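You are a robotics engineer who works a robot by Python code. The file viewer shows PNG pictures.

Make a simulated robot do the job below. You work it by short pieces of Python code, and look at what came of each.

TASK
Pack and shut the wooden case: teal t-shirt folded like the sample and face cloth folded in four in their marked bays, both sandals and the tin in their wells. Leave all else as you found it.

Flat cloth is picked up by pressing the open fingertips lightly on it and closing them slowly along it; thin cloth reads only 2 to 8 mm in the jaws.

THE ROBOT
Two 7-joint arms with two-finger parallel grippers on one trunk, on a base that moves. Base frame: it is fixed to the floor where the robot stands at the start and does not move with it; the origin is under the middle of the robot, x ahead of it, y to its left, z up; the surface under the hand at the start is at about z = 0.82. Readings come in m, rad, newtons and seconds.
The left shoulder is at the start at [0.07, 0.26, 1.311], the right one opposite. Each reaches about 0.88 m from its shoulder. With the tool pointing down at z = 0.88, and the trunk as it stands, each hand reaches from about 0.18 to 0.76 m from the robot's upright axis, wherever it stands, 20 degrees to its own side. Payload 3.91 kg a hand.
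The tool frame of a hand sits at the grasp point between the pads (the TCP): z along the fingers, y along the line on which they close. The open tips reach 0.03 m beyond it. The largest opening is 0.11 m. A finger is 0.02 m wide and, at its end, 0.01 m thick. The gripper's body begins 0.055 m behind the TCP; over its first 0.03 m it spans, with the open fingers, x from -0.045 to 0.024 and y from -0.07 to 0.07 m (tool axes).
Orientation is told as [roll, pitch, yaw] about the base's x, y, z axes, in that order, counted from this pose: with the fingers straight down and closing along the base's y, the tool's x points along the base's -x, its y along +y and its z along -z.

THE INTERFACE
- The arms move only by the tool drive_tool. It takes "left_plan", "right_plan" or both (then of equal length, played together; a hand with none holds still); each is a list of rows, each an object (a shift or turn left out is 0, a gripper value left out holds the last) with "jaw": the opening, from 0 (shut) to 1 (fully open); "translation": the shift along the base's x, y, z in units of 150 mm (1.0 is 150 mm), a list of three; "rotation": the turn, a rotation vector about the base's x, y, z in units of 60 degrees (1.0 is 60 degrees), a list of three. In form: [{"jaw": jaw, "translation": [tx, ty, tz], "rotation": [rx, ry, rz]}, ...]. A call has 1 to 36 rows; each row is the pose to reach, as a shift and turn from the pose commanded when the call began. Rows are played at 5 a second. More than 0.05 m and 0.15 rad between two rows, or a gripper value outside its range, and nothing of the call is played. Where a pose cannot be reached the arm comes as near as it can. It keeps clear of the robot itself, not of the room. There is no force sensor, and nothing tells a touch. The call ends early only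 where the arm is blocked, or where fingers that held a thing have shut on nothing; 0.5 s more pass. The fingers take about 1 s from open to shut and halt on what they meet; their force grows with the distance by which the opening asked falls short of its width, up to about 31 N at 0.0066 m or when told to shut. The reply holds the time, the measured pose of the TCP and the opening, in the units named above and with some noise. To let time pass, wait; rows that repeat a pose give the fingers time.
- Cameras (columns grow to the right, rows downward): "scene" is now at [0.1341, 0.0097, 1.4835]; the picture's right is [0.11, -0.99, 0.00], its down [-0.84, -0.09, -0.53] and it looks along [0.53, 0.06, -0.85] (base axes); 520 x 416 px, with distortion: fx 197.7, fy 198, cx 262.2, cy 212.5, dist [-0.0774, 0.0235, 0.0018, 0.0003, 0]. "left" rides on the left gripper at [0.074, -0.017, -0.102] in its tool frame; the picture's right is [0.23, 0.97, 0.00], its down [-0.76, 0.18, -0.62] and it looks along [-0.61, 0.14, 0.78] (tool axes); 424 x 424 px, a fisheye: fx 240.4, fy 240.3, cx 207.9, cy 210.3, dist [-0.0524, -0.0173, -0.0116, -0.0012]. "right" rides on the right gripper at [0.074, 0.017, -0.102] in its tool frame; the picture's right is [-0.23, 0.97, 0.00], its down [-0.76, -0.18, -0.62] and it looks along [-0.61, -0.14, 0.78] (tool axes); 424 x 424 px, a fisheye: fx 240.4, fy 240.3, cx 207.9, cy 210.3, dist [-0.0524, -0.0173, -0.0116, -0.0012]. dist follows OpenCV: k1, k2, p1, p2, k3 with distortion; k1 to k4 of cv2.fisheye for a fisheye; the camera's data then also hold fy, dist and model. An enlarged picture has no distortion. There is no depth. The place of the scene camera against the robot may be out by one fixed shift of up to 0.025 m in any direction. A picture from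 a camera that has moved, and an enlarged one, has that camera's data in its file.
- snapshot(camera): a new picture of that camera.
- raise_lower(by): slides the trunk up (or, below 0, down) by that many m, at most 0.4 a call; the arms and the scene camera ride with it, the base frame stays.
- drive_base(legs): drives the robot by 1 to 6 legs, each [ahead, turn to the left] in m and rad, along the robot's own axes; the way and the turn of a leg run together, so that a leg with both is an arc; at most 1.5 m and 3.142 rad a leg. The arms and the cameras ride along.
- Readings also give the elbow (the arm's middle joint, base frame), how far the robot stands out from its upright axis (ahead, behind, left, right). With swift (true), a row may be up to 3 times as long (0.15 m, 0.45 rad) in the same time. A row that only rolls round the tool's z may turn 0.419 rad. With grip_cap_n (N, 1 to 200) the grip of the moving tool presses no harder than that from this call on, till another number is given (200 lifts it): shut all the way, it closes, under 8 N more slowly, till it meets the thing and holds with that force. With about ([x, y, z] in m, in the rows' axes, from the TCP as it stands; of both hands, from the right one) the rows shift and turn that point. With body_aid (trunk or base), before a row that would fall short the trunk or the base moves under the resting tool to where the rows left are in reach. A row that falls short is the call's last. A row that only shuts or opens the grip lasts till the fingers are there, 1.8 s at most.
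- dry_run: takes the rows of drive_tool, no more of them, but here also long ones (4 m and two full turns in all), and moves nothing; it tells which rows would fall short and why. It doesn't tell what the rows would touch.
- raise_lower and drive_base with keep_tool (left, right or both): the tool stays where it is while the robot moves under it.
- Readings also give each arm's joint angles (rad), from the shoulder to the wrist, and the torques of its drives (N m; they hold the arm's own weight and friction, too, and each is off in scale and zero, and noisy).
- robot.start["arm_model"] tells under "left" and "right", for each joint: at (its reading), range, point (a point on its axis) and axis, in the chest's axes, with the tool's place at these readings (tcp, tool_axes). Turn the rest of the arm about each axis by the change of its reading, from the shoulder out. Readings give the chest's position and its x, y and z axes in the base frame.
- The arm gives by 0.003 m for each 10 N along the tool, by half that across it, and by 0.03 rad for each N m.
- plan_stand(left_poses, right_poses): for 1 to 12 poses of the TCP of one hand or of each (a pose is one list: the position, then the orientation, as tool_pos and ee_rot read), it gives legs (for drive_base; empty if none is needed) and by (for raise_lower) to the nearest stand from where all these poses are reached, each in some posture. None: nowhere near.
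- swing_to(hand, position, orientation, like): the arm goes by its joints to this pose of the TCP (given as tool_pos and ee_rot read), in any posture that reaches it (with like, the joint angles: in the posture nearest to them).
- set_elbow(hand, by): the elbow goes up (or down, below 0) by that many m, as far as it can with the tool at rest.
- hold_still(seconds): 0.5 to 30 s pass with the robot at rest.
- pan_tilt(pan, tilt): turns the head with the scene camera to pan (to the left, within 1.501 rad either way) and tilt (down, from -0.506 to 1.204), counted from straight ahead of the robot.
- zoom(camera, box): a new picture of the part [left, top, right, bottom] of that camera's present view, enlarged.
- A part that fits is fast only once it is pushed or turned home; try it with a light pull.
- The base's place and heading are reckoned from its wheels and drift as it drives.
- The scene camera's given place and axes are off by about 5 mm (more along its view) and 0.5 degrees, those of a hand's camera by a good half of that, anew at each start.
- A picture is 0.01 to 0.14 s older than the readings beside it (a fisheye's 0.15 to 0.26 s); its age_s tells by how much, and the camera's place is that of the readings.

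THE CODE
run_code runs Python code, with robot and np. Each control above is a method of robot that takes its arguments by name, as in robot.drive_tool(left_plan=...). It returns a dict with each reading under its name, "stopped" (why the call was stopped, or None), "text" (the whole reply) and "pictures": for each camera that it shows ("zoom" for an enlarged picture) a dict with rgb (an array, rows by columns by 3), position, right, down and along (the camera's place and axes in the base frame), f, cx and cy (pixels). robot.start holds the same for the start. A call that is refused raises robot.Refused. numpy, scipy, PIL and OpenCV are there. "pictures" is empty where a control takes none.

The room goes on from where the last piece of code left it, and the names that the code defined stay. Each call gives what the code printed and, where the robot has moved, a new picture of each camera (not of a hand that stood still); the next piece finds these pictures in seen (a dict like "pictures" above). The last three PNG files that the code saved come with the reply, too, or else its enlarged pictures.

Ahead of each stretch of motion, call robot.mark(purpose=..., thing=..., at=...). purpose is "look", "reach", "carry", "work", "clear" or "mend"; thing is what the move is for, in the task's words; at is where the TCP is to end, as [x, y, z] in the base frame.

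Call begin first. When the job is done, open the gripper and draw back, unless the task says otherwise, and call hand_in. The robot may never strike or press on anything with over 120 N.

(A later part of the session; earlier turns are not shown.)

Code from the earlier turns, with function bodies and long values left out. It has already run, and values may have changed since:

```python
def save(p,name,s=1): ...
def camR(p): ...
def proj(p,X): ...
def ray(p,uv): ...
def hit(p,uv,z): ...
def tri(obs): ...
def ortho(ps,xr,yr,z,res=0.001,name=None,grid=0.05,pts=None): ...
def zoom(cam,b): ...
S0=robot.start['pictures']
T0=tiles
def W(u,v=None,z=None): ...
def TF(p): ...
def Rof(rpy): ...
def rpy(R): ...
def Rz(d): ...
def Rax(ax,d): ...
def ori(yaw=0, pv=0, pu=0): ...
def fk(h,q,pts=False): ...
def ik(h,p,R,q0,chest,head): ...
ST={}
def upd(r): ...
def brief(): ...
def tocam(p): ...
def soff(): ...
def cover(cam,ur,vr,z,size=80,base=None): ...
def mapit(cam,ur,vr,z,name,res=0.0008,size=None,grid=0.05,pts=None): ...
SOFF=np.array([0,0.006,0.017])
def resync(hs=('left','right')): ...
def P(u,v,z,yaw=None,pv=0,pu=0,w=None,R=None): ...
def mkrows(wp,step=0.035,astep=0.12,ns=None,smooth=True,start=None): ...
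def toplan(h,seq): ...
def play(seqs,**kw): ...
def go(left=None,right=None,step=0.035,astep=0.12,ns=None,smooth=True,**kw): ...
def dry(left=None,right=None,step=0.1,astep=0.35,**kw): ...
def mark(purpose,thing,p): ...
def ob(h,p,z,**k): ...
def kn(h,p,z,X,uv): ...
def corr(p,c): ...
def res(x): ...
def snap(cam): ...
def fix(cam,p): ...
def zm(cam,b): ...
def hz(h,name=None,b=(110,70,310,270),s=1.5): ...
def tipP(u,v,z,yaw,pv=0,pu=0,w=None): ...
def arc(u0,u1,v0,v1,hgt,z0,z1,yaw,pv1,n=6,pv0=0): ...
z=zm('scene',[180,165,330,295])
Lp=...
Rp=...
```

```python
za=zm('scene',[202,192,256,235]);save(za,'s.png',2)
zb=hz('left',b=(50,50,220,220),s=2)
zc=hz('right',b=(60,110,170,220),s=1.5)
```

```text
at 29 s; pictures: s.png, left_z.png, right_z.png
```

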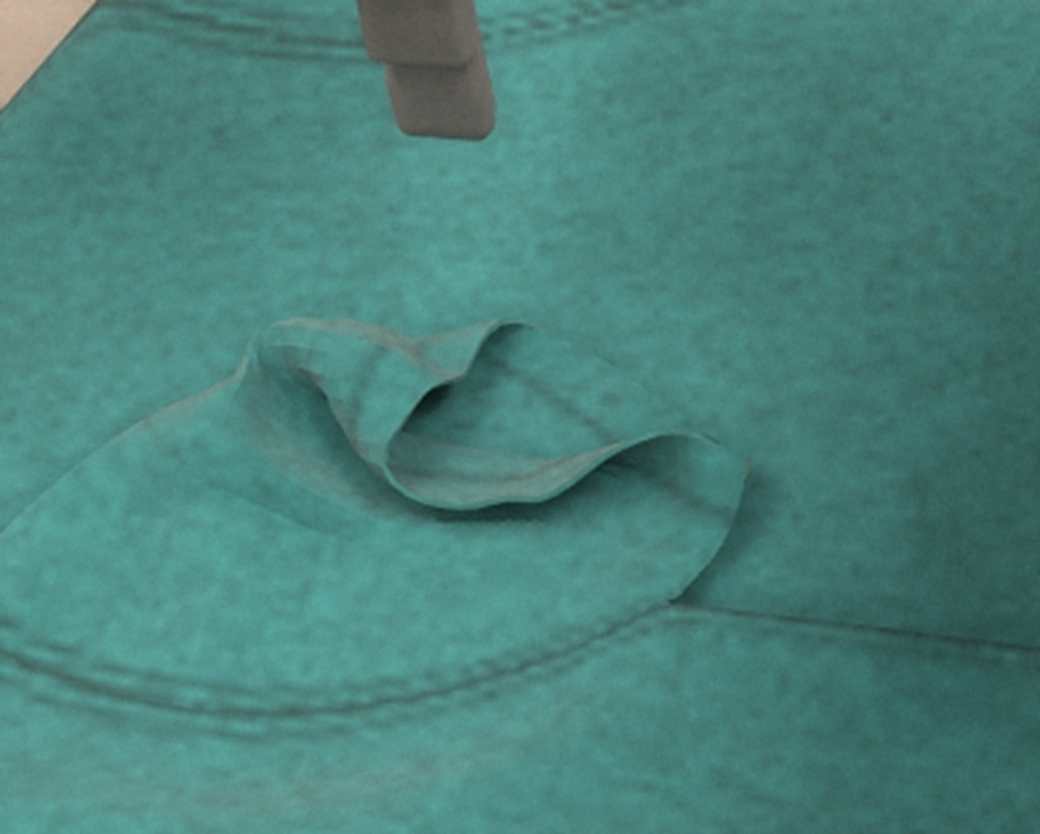

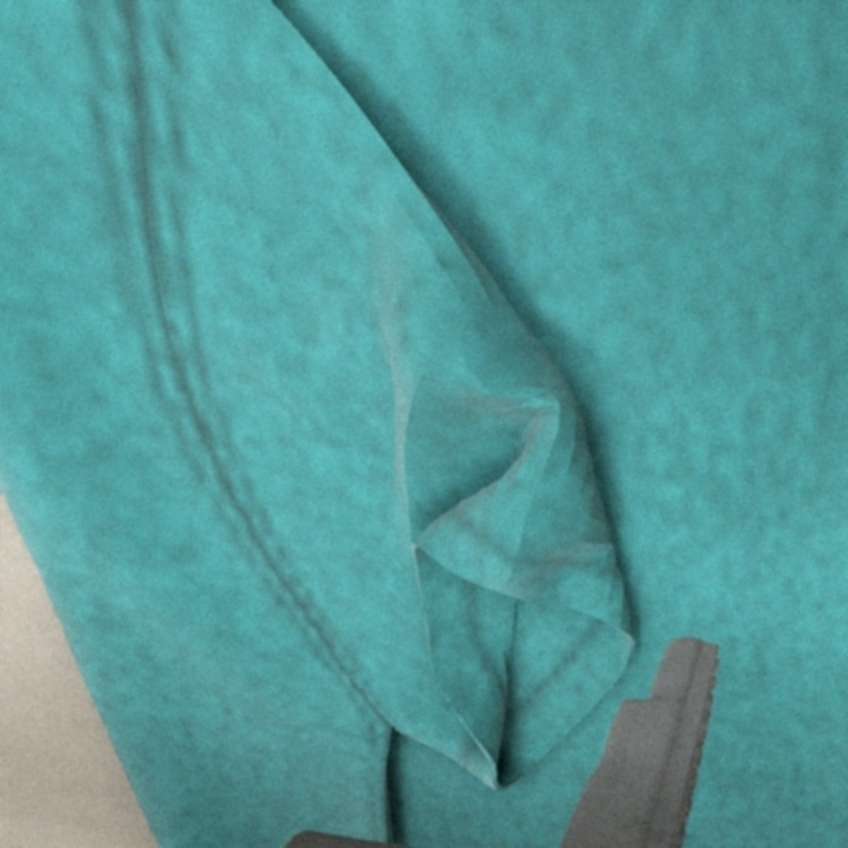

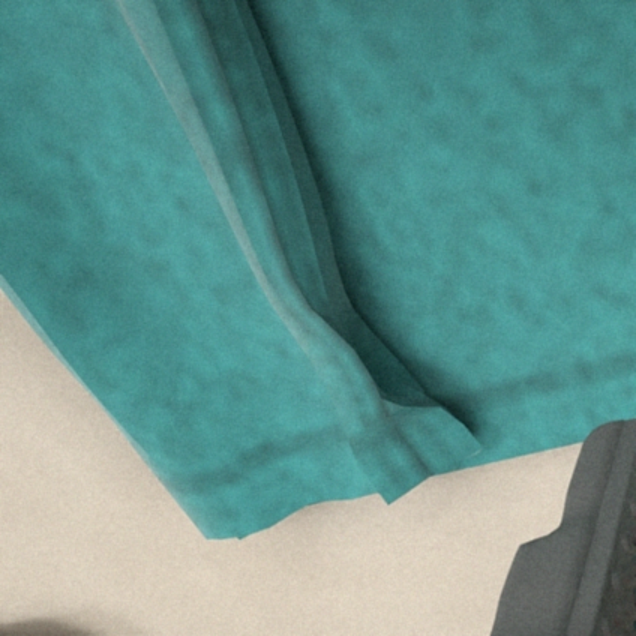

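```python
for n,a,b in [('curl',(388,468),(415,545)),('cuff bottom',(512,322),(633,642)),('underarm',(675,603),(392,727)),('cuff low',(715,443),(500,785)),('tip',(275,323),(558,403))]:
    print(n,tri([(za,np.array(a)/2),(zb,np.array(b)/2)]))
```

```text
curl (array([0.5913, 0.8096, 0.8419]), [0.0020876592778976437, 0.002087659277897421])
cuff bottom (array([0.6407, 0.793 , 0.8315]), [0.0005881110856665844, 0.0005881110856664494])
underarm (array([0.5722, 0.7454, 0.828 ]), [0.0022347073960279637, 0.0022347073960279256])
cuff low (array([0.6069, 0.7408, 0.8395]), [0.0012427090675279863, 0.0012427090675280234])
tip (array([0.6249, 0.8449, 0.8428]), [0.00456100077351956, 0.004561000773519585])
at 29 s; pictures: none, as the robot has not moved
```

```python
Lp=[tipP(0.60,0.808,0.868,-90,w=0.015),tipP(0.556,0.808,0.85,-90,w=0.008),tipP(0.562,0.808,0.8305,-90),tipP(0.62,0.815,0.8295,-90),tipP(0.668,0.825,0.8295,-90),tipP(0.68,0.82,0.865,-90,w=0.02)]
mark('work','teal t-shirt: smooth the cuff',Lp[-1])
go(left=Lp,ns=[3,2,2,3,3,2]);brief()
za=zm('scene',[202,192,256,235]);save(za,'s.png',2)
def drive(legs,**k):
    r=upd(robot.drive_base(legs=[[float(a),float(b)] for a,b in legs],**k));resync()
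    if r['stopped']: print(r['text'])
    return r
mark('reach','teal t-shirt far sleeve and hem corner',[0.82,0.82,0.895])
drive([[0.135,0]]);brief()
M=mapit('scene',(0.4,0.9),(0.38,1.02),0.825,'ms.png',0.0006,grid=0.02)
```

```text
left err mm [-0.1  0.   0.6] deg [-0.11 -0.23  0.18]
left uvz [0.6799 0.82   0.8956] rpy [  0.2  -0.1 -89.8] w 0.0205 q [1.45, 0.133, -2.161, 0.661, -1.07, 0.382, 0.663] tq [25.91, 0.01, 2.62, -3.01, 0.07, 0.1, 0.07]
right uvz [0.6297 0.4781 0.9054] rpy [ -0.2   0.1 -90. ] w 0.0405 q [1.543, 0.009, -2.211, 1.016, -0.993, 0.3, -2.032] tq [34.96, -0.11, 6.3, -2.52, 0.15, -0.03, 0.04]
base uv [0.0172 0.5779] head 0.25 chest z 1.3112 t 32.3 stopped None
left uvz [0.8163 0.8204 0.8955] rpy [  0.2  -0.1 -89.9] w 0.0205 q [1.449, 0.133, -2.161, 0.66, -1.07, 0.382, 0.661] tq [26.81, 0.07, 3.19, -2.49, 0.14, -0.09, 0.11]
right uvz [0.7661 0.4782 0.9054] rpy [ -0.1   0.1 -90.1] w 0.0405 q [1.543, 0.01, -2.211, 1.018, -0.991, 0.297, -2.032] tq [34.79, -0.4, 6.33, -3.2, 0.18, -0.06, 0.06]
base uv [0.1502 0.5804] head 0.3 chest z 1.3112 t 34.3 stopped None
at 34 s; pictures: scene, right, left, s.png, ms.png
```

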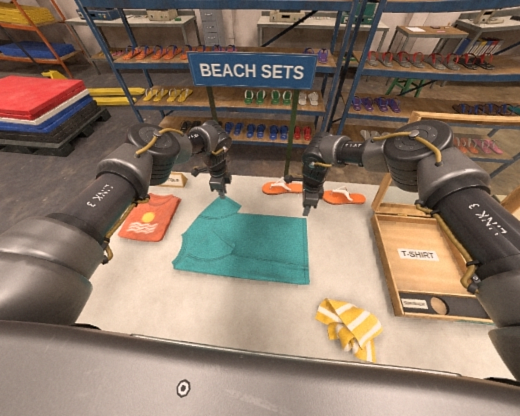

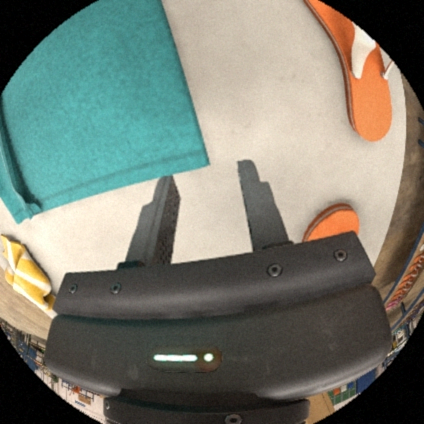

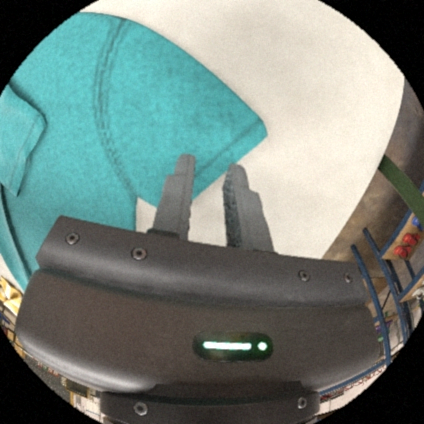

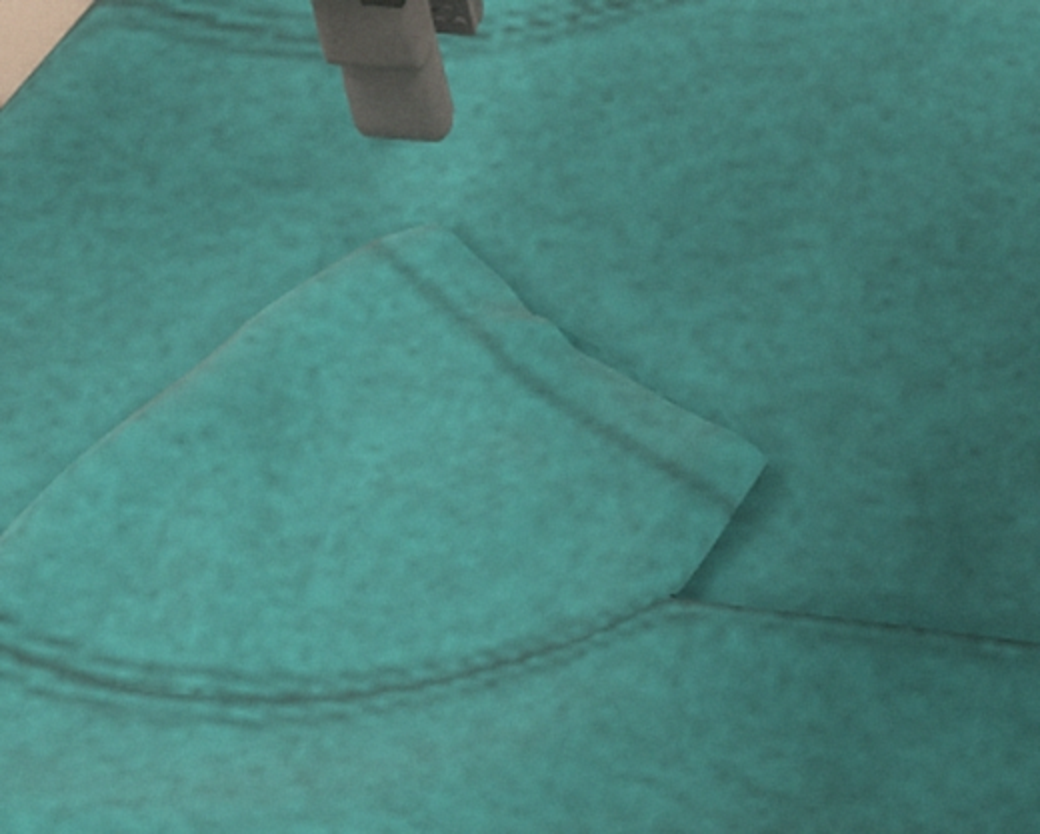

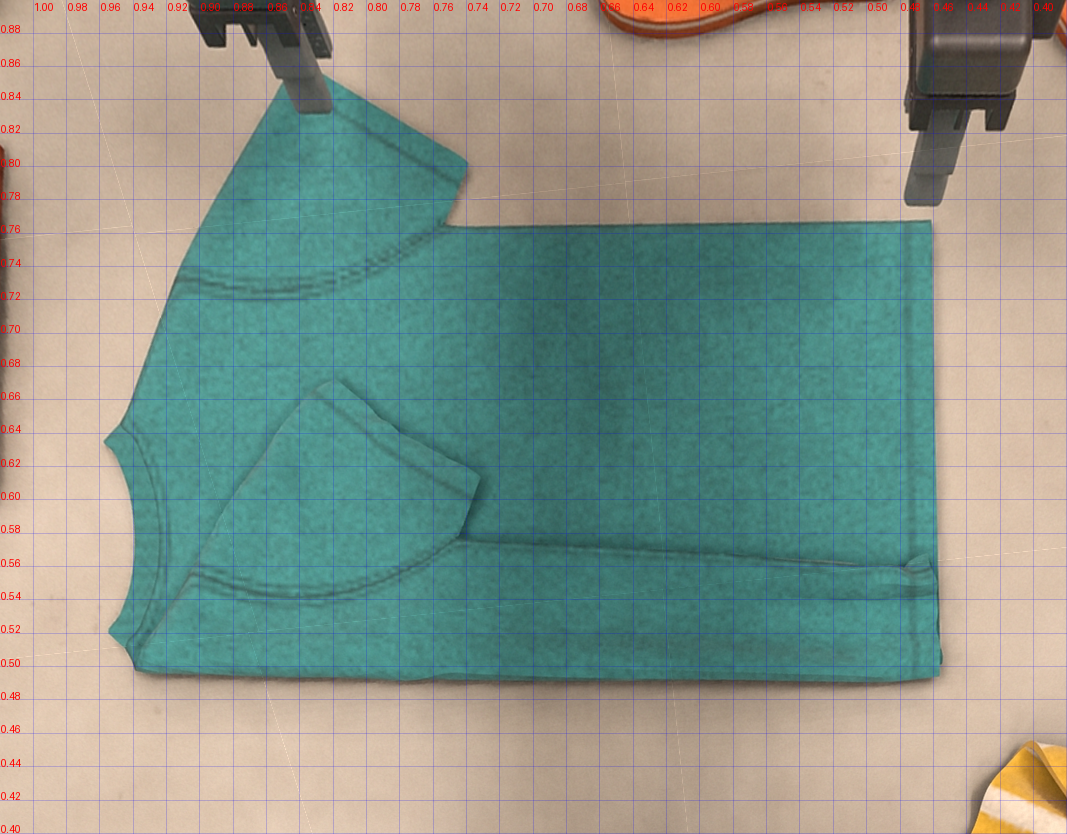

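```python
M=mapit('scene',(0.55,0.87),(0.97,1.27),0.838,'ms.png',0.0004,grid=0.02,size=70)
M=mapit('right',(0.46,0.82),(0.42,0.66),0.8205,'mr.png',0.0005,size=150,grid=0.02)
M=mapit('left',(0.6,0.9),(0.72,1.0),0.8205,'ml.png',0.0004,size=150,grid=0.02)
```

```text
at 34 s; pictures: ms.png, mr.png, ml.png
```

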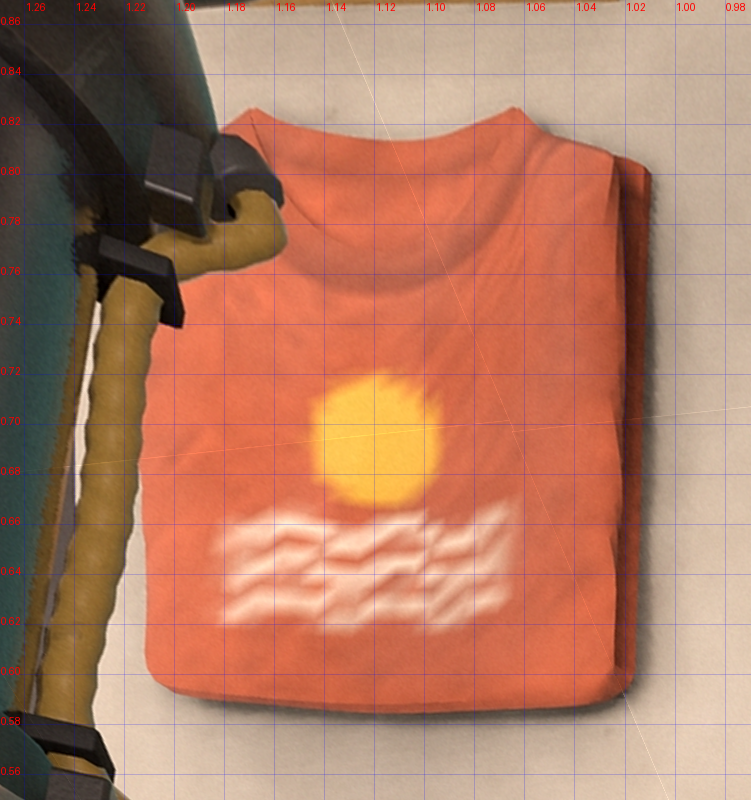

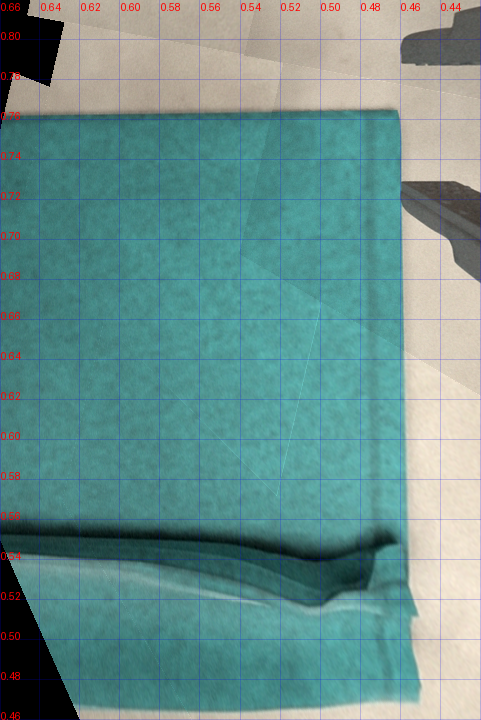

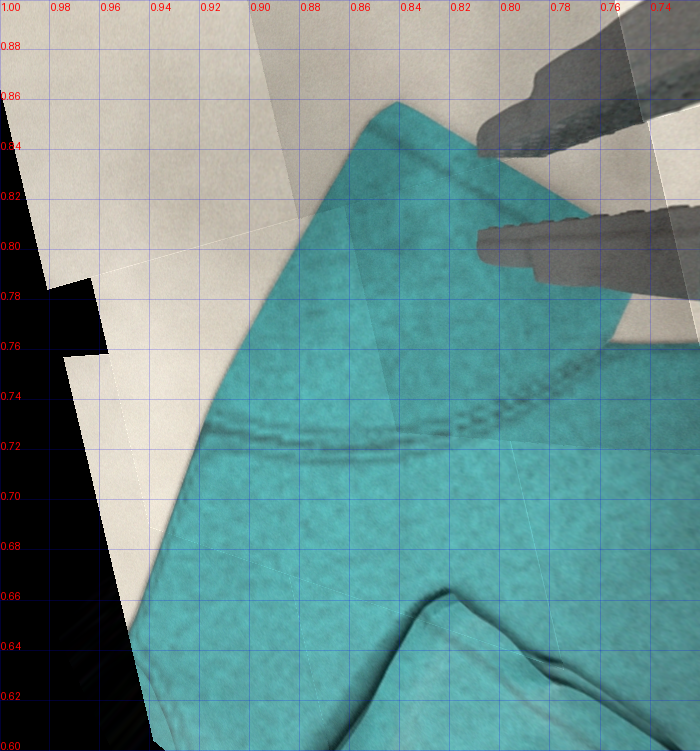

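```python
Lg=[P(0.832,0.838,0.862,-90,w=0.034),P(0.832,0.838,0.8502)];Rg=[P(0.742,0.48,0.862,-90,w=0.034),P(0.742,0.48,0.8495)]
Lp=arc(0.817,0.544,0.838,0.838,0.115,0.822,0.841,-90,-35);Rp=arc(0.727,0.627,0.48,0.479,0.042,0.822,0.836,-90,-35)
r=dry(left=Lg+Lp,right=Rg+Rp)
if 'every row' in r['text']:
    mark('reach','teal t-shirt far sleeve and hem corner',Lg[-1])
    go(left=Lg,right=Rg,ns=[4,3]);brief()
    hz('left');hz('right');
```

```text
8 rows: left hand would fall short: row 8 (row 8: the arm can't take that pose from this posture; short by 0.007 m and 0.017 rad; another posture of the arm reaches the last pose; with body_aid the robot looks for a place from which the rows are in reach)
at 34 s; pictures: scene
```

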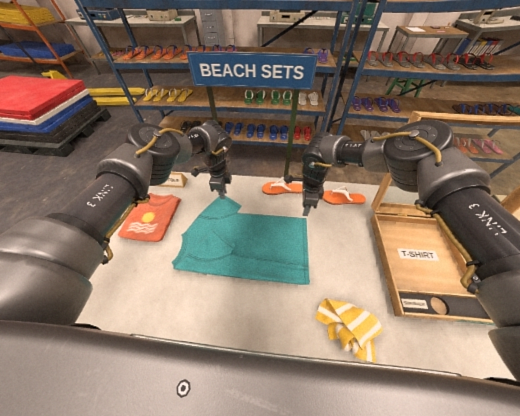

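```python
Lp=arc(0.817,0.544,0.838,0.838,0.115,0.822,0.841,-90,-27)
r=dry(left=Lg+Lp,right=Rg+Rp)
if 'every row' in r['text']:
    mark('reach','teal t-shirt far sleeve and hem corner',Lg[-1])
    go(left=Lg,right=Rg,ns=[4,3]);brief()
    if abs(TF(ST['left_tool_pos'])[2]-0.852)<0.0012 and abs(TF(ST['right_tool_pos'])[2]-0.8515)<0.0012:
        mark('work','teal t-shirt: pinch far side',[0.817,0.838,0.85])
        go(left=[P(0.817,0.838,0.8502,w=0.0),P(0.817,0.838,0.8502,w=0.0)],right=[P(0.727,0.48,0.8495,w=0),P(0.727,0.48,0.8495,w=0)],ns=[8,1],smooth=False);brief()
    hz('left');hz('right');
```

```text
8 rows: every row is in reach
left err mm [-0.9 -1.3  2.6] deg [-0.17 -0.23  0.12]
right err mm [ 0.8 -0.1  2. ] deg [ 0.11 -0.   -0.11]
left uvz [0.8311 0.8367 0.8528] rpy [  0.2  -0.2 -89.9] w 0.0342 q [1.3, -0.019, -2.569, 0.272, -0.829, 0.784, 0.757] tq [24.22, 0.03, -0.01, -4.67, 0.16, 0.13, 0.07]
right uvz [0.7428 0.4799 0.8515] rpy [  0.    0.1 -90.1] w 0.0334 q [1.445, 0.01, -2.227, 1.025, -0.932, 0.211, -2.011] tq [30.72, -1.69, 5.36, -2.63, 0.17, 0.09, 0.0]
base uv [0.1502 0.5804] head 0.3 chest z 1.3117 t 36.0 stopped None
left err mm [ 1.5 -0.4  2.6] deg [-0.11 -0.29  0.18]
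right err mm [0.7 0.2 2.2] deg [0.17 0.11 0.  ]
left uvz [0.8185 0.8376 0.8528] rpy [  0.3  -0.1 -89.8] w 0.0032 q [1.368, 0.079, -2.365, 0.517, -0.904, 0.545, 0.716] tq [21.92, 0.98, 1.51, -2.24, -0.1, 0.11, 0.06]
right uvz [0.7277 0.4802 0.8517] rpy [ -0.1   0.2 -90. ] w 0.0038 q [1.452, 0.04, -2.208, 1.117, -0.935, 0.159, -1.97] tq [30.22, -2.06, 5.74, -1.75, 0.06, 0.15, 0.06]
base uv [0.1502 0.5804] head 0.3 chest z 1.3119 t 38.0 stopped None
at 38 s; pictures: scene, right, left, left_z.png, right_z.png
```

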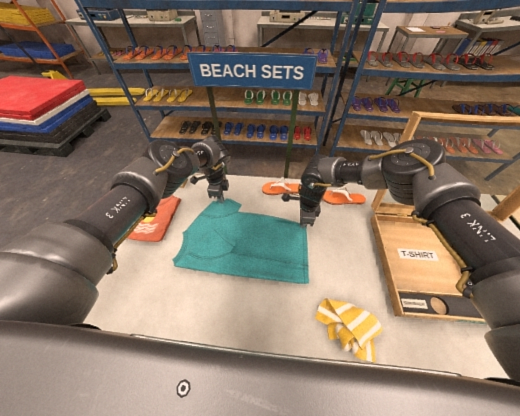

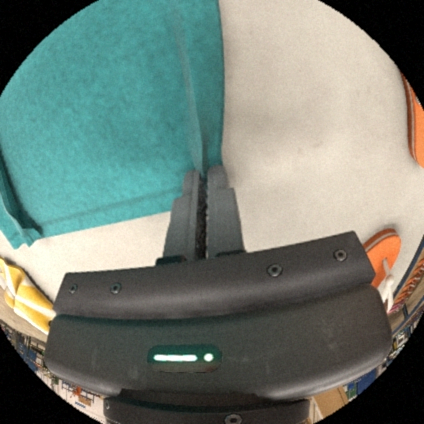

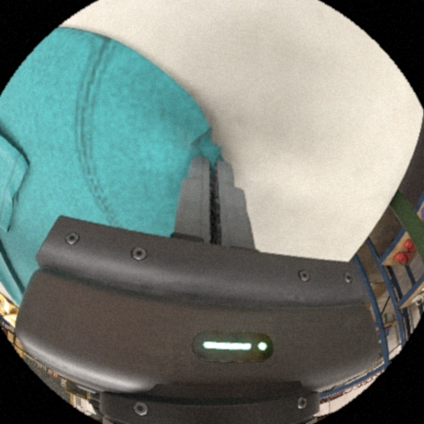

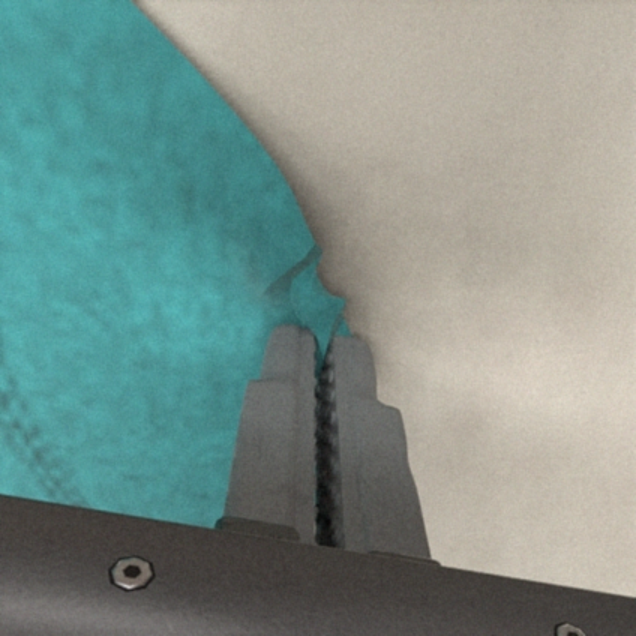

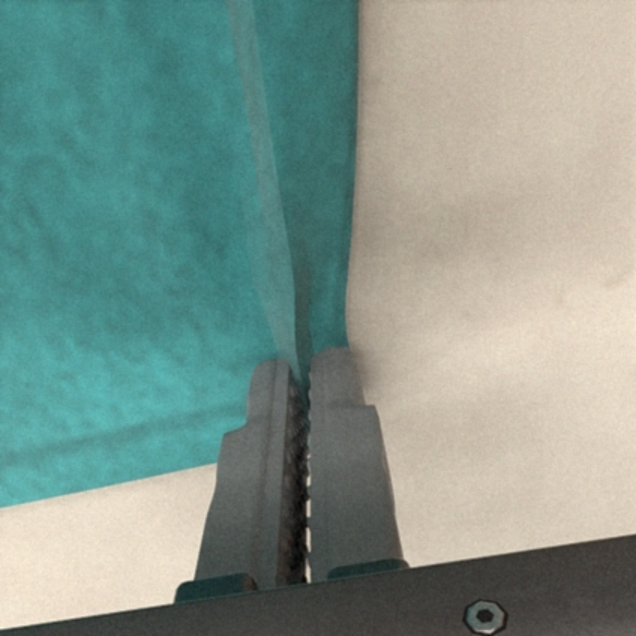

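```python
mark('work','teal t-shirt: fold far side in',Lp[-1])
go(left=Lp,right=Rp,ns=[3]*6);brief()
M=mapit('scene',(0.42,0.8),(0.38,1.02),0.828,'ms.png',0.0006,grid=0.02)
M=mapit('right',(0.46,0.72),(0.42,0.66),0.828,'mr.png',0.0004,size=170,grid=0.02)
M=mapit('left',(0.44,0.72),(0.72,1.0),0.828,'ml.png',0.0004,size=170,grid=0.02)
```

```text
left err mm [ 0.4 -0.2 -0.8] deg [ 0.11  0.19 -0.11]
right err mm [0.4 0.3 0.1] deg [ 0.   -0.12  0.  ]
left uvz [0.5308 0.8378 0.8669] rpy [ 26.8   0.1 -90.1] w 0.003 q [1.255, 0.668, -2.108, 2.255, -1.047, -1.112, 1.442] tq [15.38, 2.71, 4.46, 4.34, 0.22, -0.52, 0.02]
right uvz [0.6102 0.4793 0.8607] rpy [ 35.1   0.  -90. ] w 0.0036 q [1.381, 0.063, -2.255, 1.916, -1.194, -0.99, -1.185] tq [26.65, -1.37, 6.51, 1.03, -0.39, -0.37, 0.1]
base uv [0.1502 0.5804] head 0.3 chest z 1.3111 t 42.1 stopped None
at 42 s; pictures: scene, right, left, ms.png, mr.png, ml.png
```

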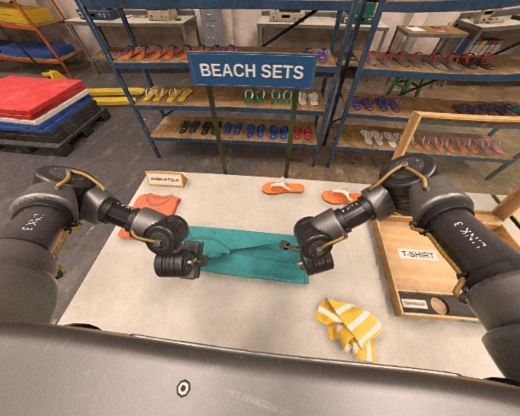

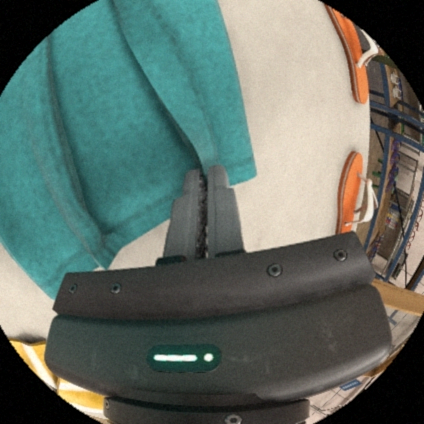

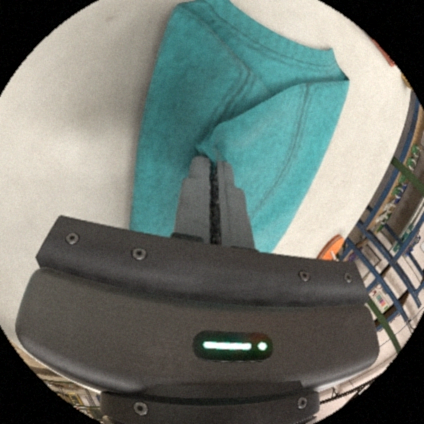

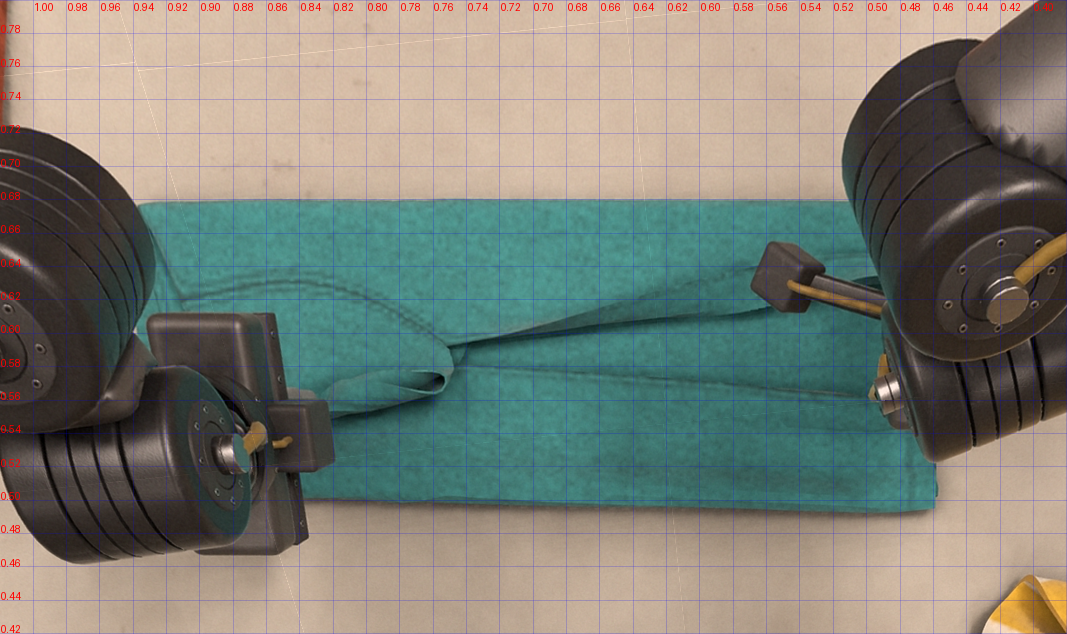

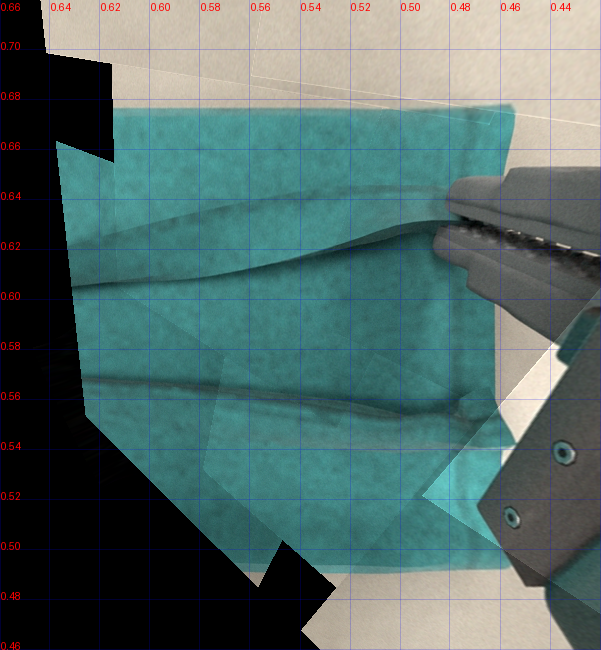

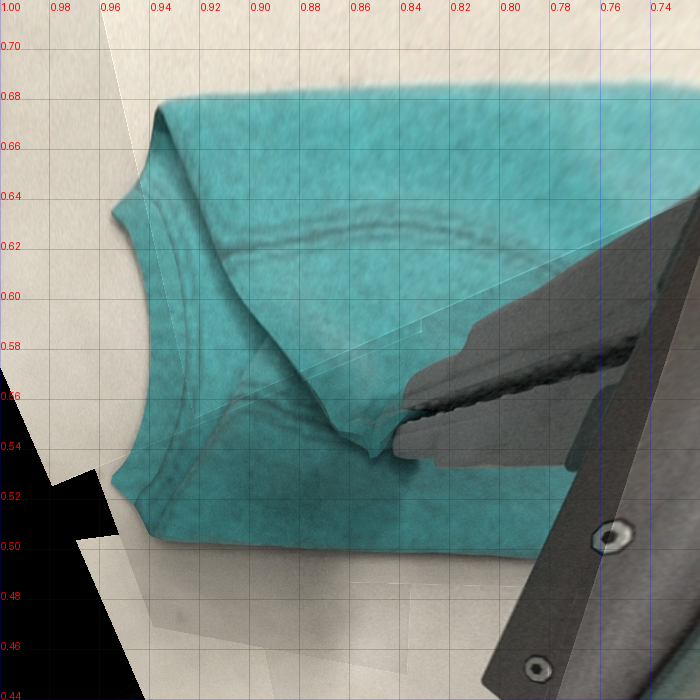

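```python
Lp=[tipP(0.537,0.838,0.841,-90,-17,w=0.018),tipP(0.515,0.838,0.8375,-90,-6,w=0.018),tipP(0.492,0.838,0.8375,-90,0,w=0.018),tipP(0.485,0.86,0.885,-90,0,w=0.03)]
Rp=[tipP(0.620,0.479,0.836,-90,-24,w=0.018),tipP(0.603,0.479,0.831,-90,-10,w=0.018),tipP(0.583,0.479,0.830,-90,0,w=0.018),tipP(0.575,0.48,0.875,-90,0,w=0.012)]
r=dry(left=Lp,right=Rp)
mark('clear','teal t-shirt far side',Lp[-1])
go(left=Lp,right=Rp,ns=[3,3,3,3]);brief()
M=mapit('scene',(0.42,0.8),(0.38,1.02),0.828,'ms.png',0.0006,grid=0.02)
hz('left',b=(90,20,350,280),s=2);hz('right',b=(90,20,350,280),s=2);
```

```text
4 rows: every row is in reach
left err mm [ 0.4 -0.3 -0.1] deg [-0.   -0.11 -0.11]
right err mm [ 0.2 -0.8 -0.2] deg [ 0.11 -0.11 -0.11]
left uvz [0.4854 0.8597 0.9149] rpy [  0.1   0.  -90.1] w 0.0298 q [1.471, 0.737, -2.068, 2.328, -1.19, -0.435, 1.52] tq [15.73, 0.72, 5.0, 2.66, 0.03, 0.08, 0.1]
right uvz [0.5752 0.4792 0.9048] rpy [  0.1   0.1 -90.1] w 0.0122 q [1.527, 0.202, -2.066, 1.895, -1.098, -0.197, -1.482] tq [28.61, 0.2, 8.31, 0.84, 0.09, 0.05, -0.07]
base uv [0.1502 0.5804] head 0.3 chest z 1.311 t 45.3 stopped None
at 45 s; pictures: scene, right, left, ms.png, left_z.png, right_z.png
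```

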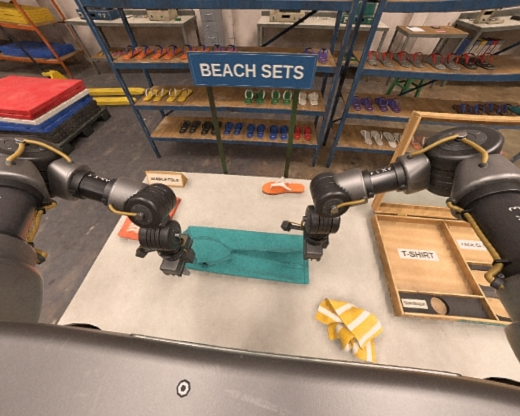

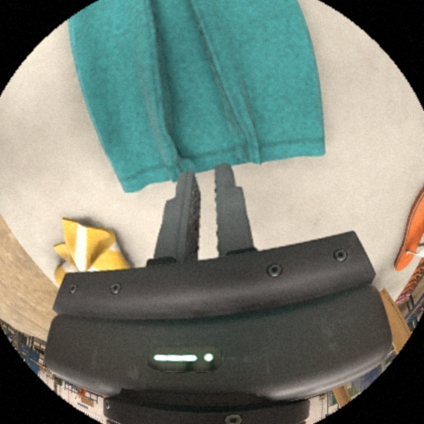

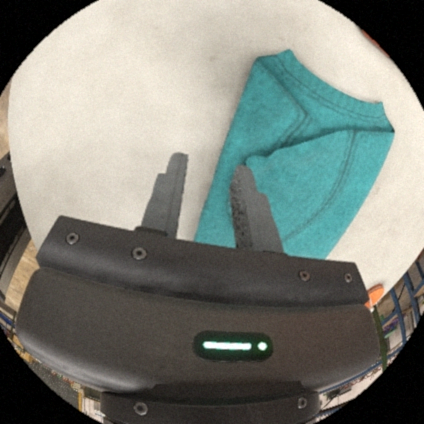

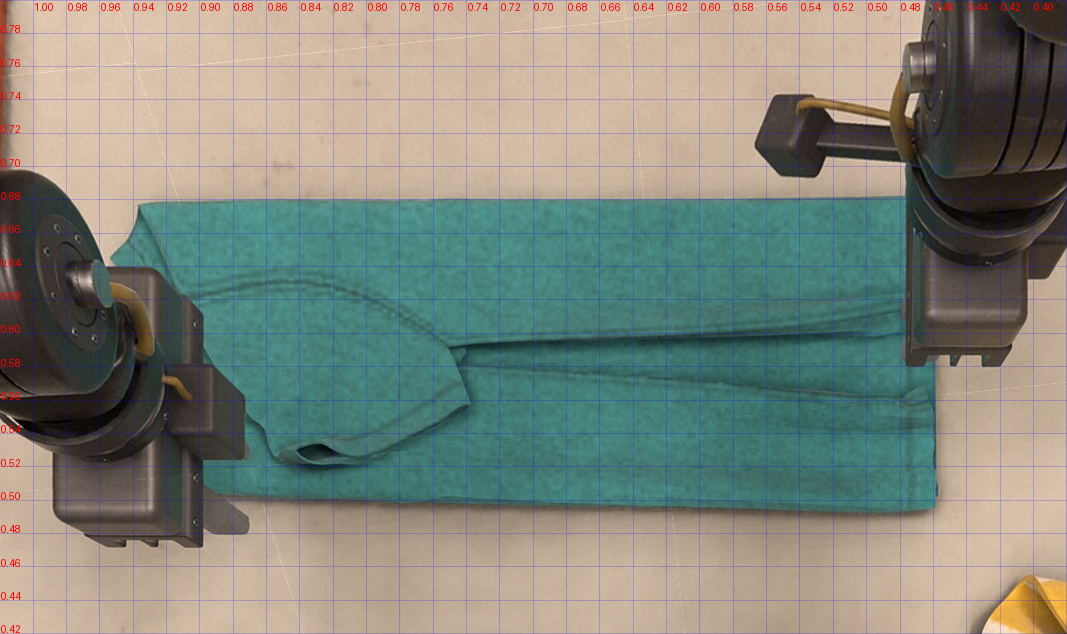

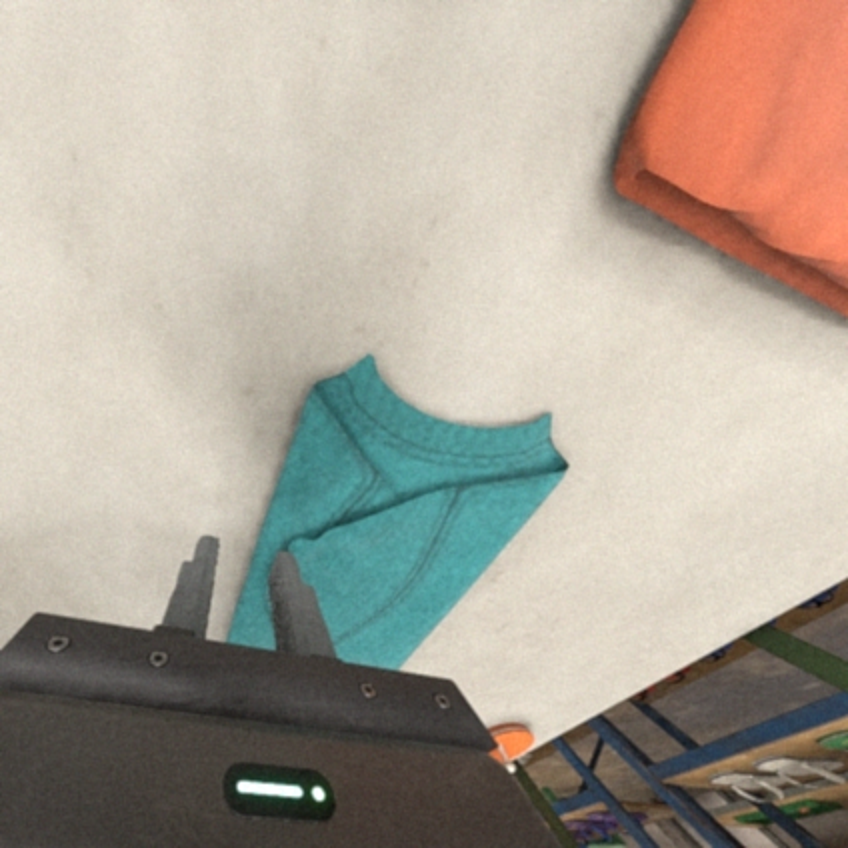

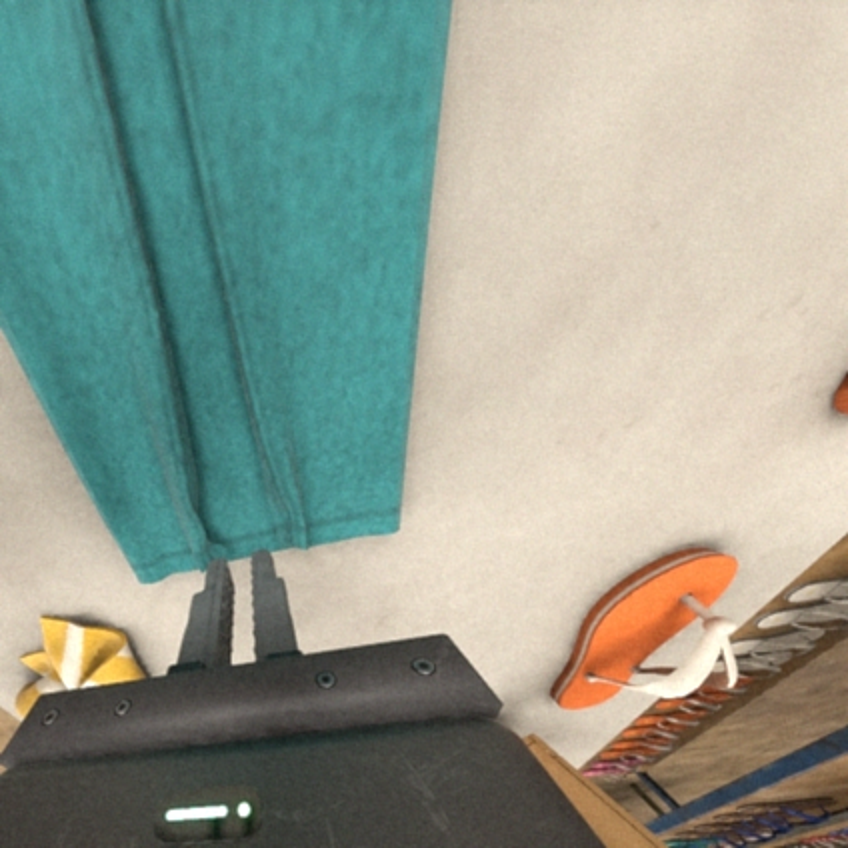

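```python
def fix0(p):
    p=tocam(p);p['position']=p['position']+Rz(10.1)@SOFF;return p
T0f=[fix0(S0['scene'])]+[fix0(t) for t in T0]
ortho(T0f,(0.3,0.95),(-0.45,0.25),0.87,0.0007,'c0.png',0.05)
C1=mapit('scene',(0.3,0.95),(-0.45,0.25),0.87,'c1.png',0.0007)
```

```text
at 45 s; pictures: c0.png, c1.png
```

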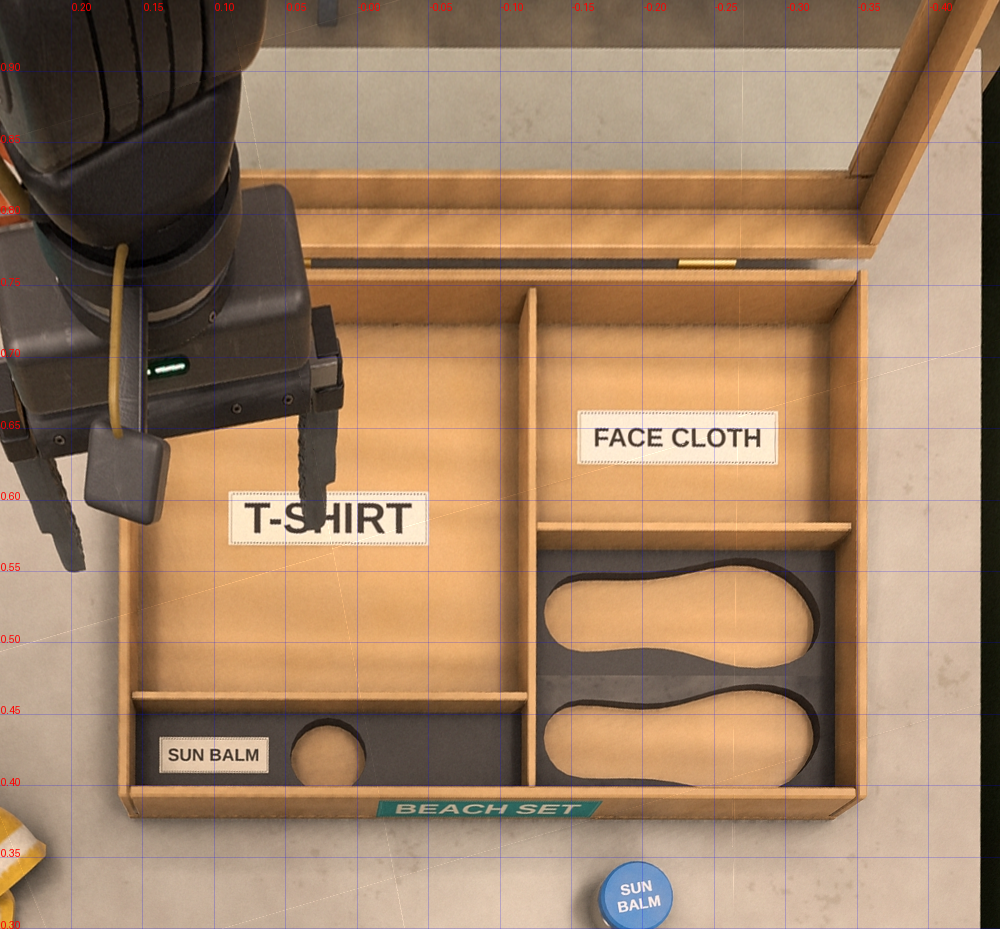

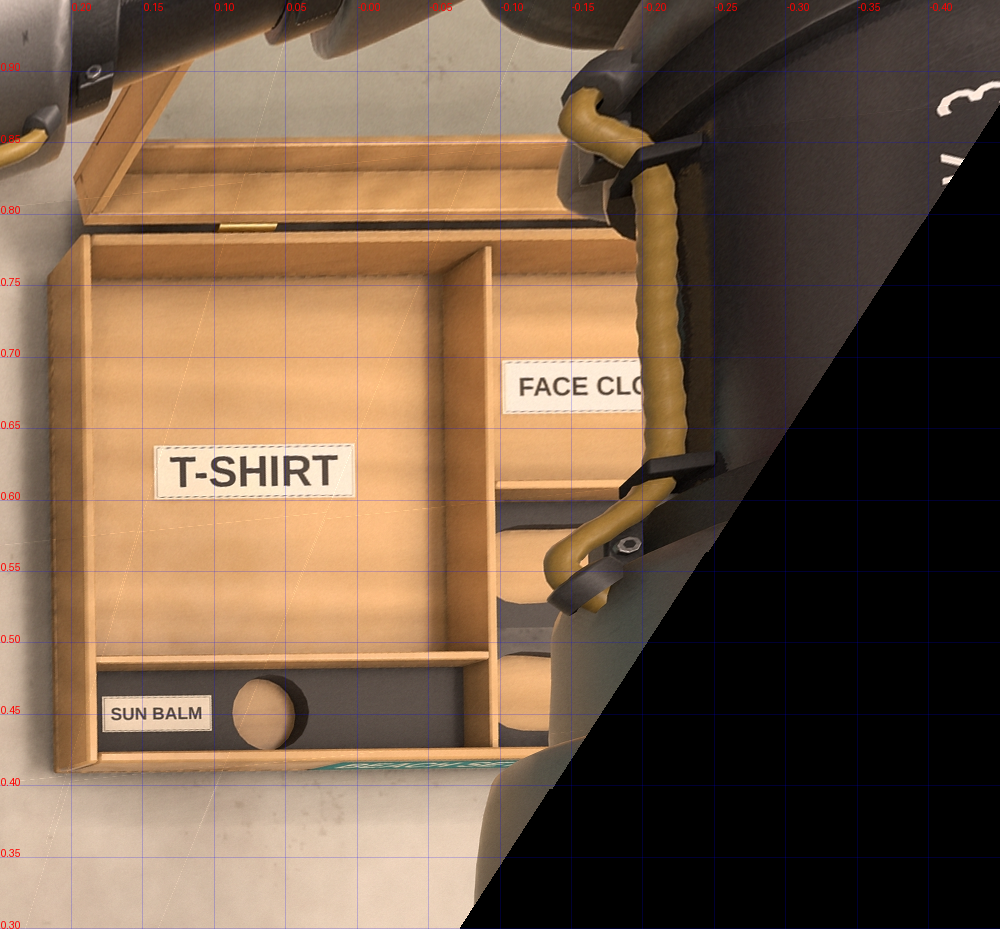

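```python
def curbase():
    c=TF(ST['chest position']);ax=TF(np.array(ST['chest axes'])[0]);return c[0],c[1],np.degrees(np.arctan2(ax[1],ax[0]))
def hyp(wps,b):
    cu,cv,cp=curbase();Rr=Rz(cp-b[2]);o=[]
    for p,R,j in wps:
        o.append((Rr@(p-np.array([b[0],b[1],0]))+np.array([cu,cv,0]),None if R is None else Rr@R,j))
    return o
def dryh(b,left=None,right=None,quiet=False,**k):
    wp={h:hyp(w,b) for h,w in(('left',left),('right',right)) if w}
    s=mkrows(wp,k.pop('step',0.07),0.35,None,False)
    r=robot.dry_run(**{h+'_plan':toplan(h,q) for h,q in s.items()});t=r['text']
    t=t.replace('; with body_aid the robot looks for a place from which the rows are in reach','').replace(' (1 is at the shoulder)','')
    if not quiet: print(b,len(next(iter(s.values()))),'rows:',t)
    return 'every row' in t
print(curbase())
for b in [(0.17,0.05,45),(0.17,0.1,35),(0.17,0.15,25),(0.17,0.2,20)]:
  for yn,yf,pvn in [(0,0,-15),(0,-90,0)]:
    print(yn,yf)
    dryh(b,left=[tipP(0.51,0.48,0.9,yn,pvn),tipP(0.51,0.48,0.822,yn,pvn),tipP(0.53,0.3,0.89,yn,pvn),tipP(0.55,0.1,0.89,yn,pvn),tipP(0.555,-0.05,0.835,yn,pvn)],
      right=[tipP(0.66,0.48,0.9,yf),tipP(0.66,0.48,0.822,yf),tipP(0.68,0.3,0.89,yf),tipP(0.70,0.1,0.89,yf),tipP(0.705,-0.05,0.835,yf)])
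```

```text
(np.float64(0.15174310004439695), np.float64(0.5811161429429715), np.float64(0.23640195146757695))
0 0
(0.17, 0.05, 45) 16 rows: left hand would fall short: row 13, 14, 15, 16 (row 13: the arm would meet the robot's body; short by 0.061 m and 0.0 rad; no clear posture reaches the last pose from here)
right hand would fall short: row 7, 16 (row 7: joint 3 at its end; short by 0.039 m and 0.0 rad; another posture of the arm reaches the last pose)
0 -90
(0.17, 0.05, 45) 16 rows: left hand would fall short: row 12, 13, 14, 15, 16 (row 12: joint 2, 5 at its end; short by 0.04 m and 0.0 rad; no clear posture reaches the last pose from here)
right hand would fall short: row 7 (row 7: joint 3 at its end; short by 0.04 m and 0.0 rad; another posture of the arm reaches the last pose)
0 0
(0.17, 0.1, 35) 15 rows: left hand would fall short: row 12, 13, 14, 15 (row 12: joint 2, 5 at its end; short by 0.055 m and 0.0 rad; no clear posture reaches the last pose from here)
right hand would fall short: row 5, 6, 14, 15 (row 5: joint 2, 3 at its end; short by 0.011 m and 0.0 rad; another posture of the arm reaches the last pose)
0 -90
(0.17, 0.1, 35) 15 rows: left hand would fall short: row 4, 7, 11, 12, 13, 14, 15 (row 4: the arm would meet the other arm; short by 0.008 m and 0.035 rad; no clear posture reaches the last pose from here)
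right hand would fall short: row 5, 6, 7 (row 5: joint 2, 3 at its end; short by 0.017 m and 0.0 rad; another posture of the arm reaches the last pose)
0 0
(0.17, 0.15, 25) 15 rows: left hand would fall short: row 9, 10, 11, 12, 13, 14, 15 (row 9: joint 5, 7 at its end; short by 0.032 m and 0.0 rad; no clear posture reaches the last pose from here)
right hand would fall short: row 4, 5, 6, 7, 13, 14, 15 (row 4: joint 2, 7 at its end; short by 0.021 m and 0.087 rad; another posture of the arm reaches the last pose)
0 -90
(0.17, 0.15, 25) 15 rows: left hand would fall short: row 4, 12, 13, 14, 15 (row 4: the arm would meet the other arm; short by 0.009 m and 0.052 rad; no clear posture reaches the last pose from here)
right hand would fall short: row 4, 5, 6, 7 (row 4: joint 2 at its end; short by 0.022 m and 0.035 rad; another posture of the arm reaches the last pose)
0 0
(0.17, 0.2, 20) 15 rows: left hand would fall short: row 8, 9, 10, 11, 12, 13, 14, 15 (row 8: joint 5, 7 at its end; short by 0.042 m and 0.0 rad; no clear posture reaches the last pose from here)
right hand would fall short: row 4, 5, 6, 12, 13, 14, 15 (row 4: joint 2, 7 at its end; short by 0.008 m and 0.035 rad; another posture of the arm reaches the last pose)
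0 -90
(0.17, 0.2, 20) 15 rows: left hand would fall short: row 9, 10, 11, 12, 13, 14, 15 (row 9: joint 5, 7 at its end; short by 0.031 m and 0.0 rad; no clear posture reaches the last pose from here)
right hand would fall short: row 4, 5, 6 (row 4: joint 2 at its end; short by 0.007 m and 0.017 rad; another posture of the arm reaches the last pose)
at 45 s; pictures: scene
```

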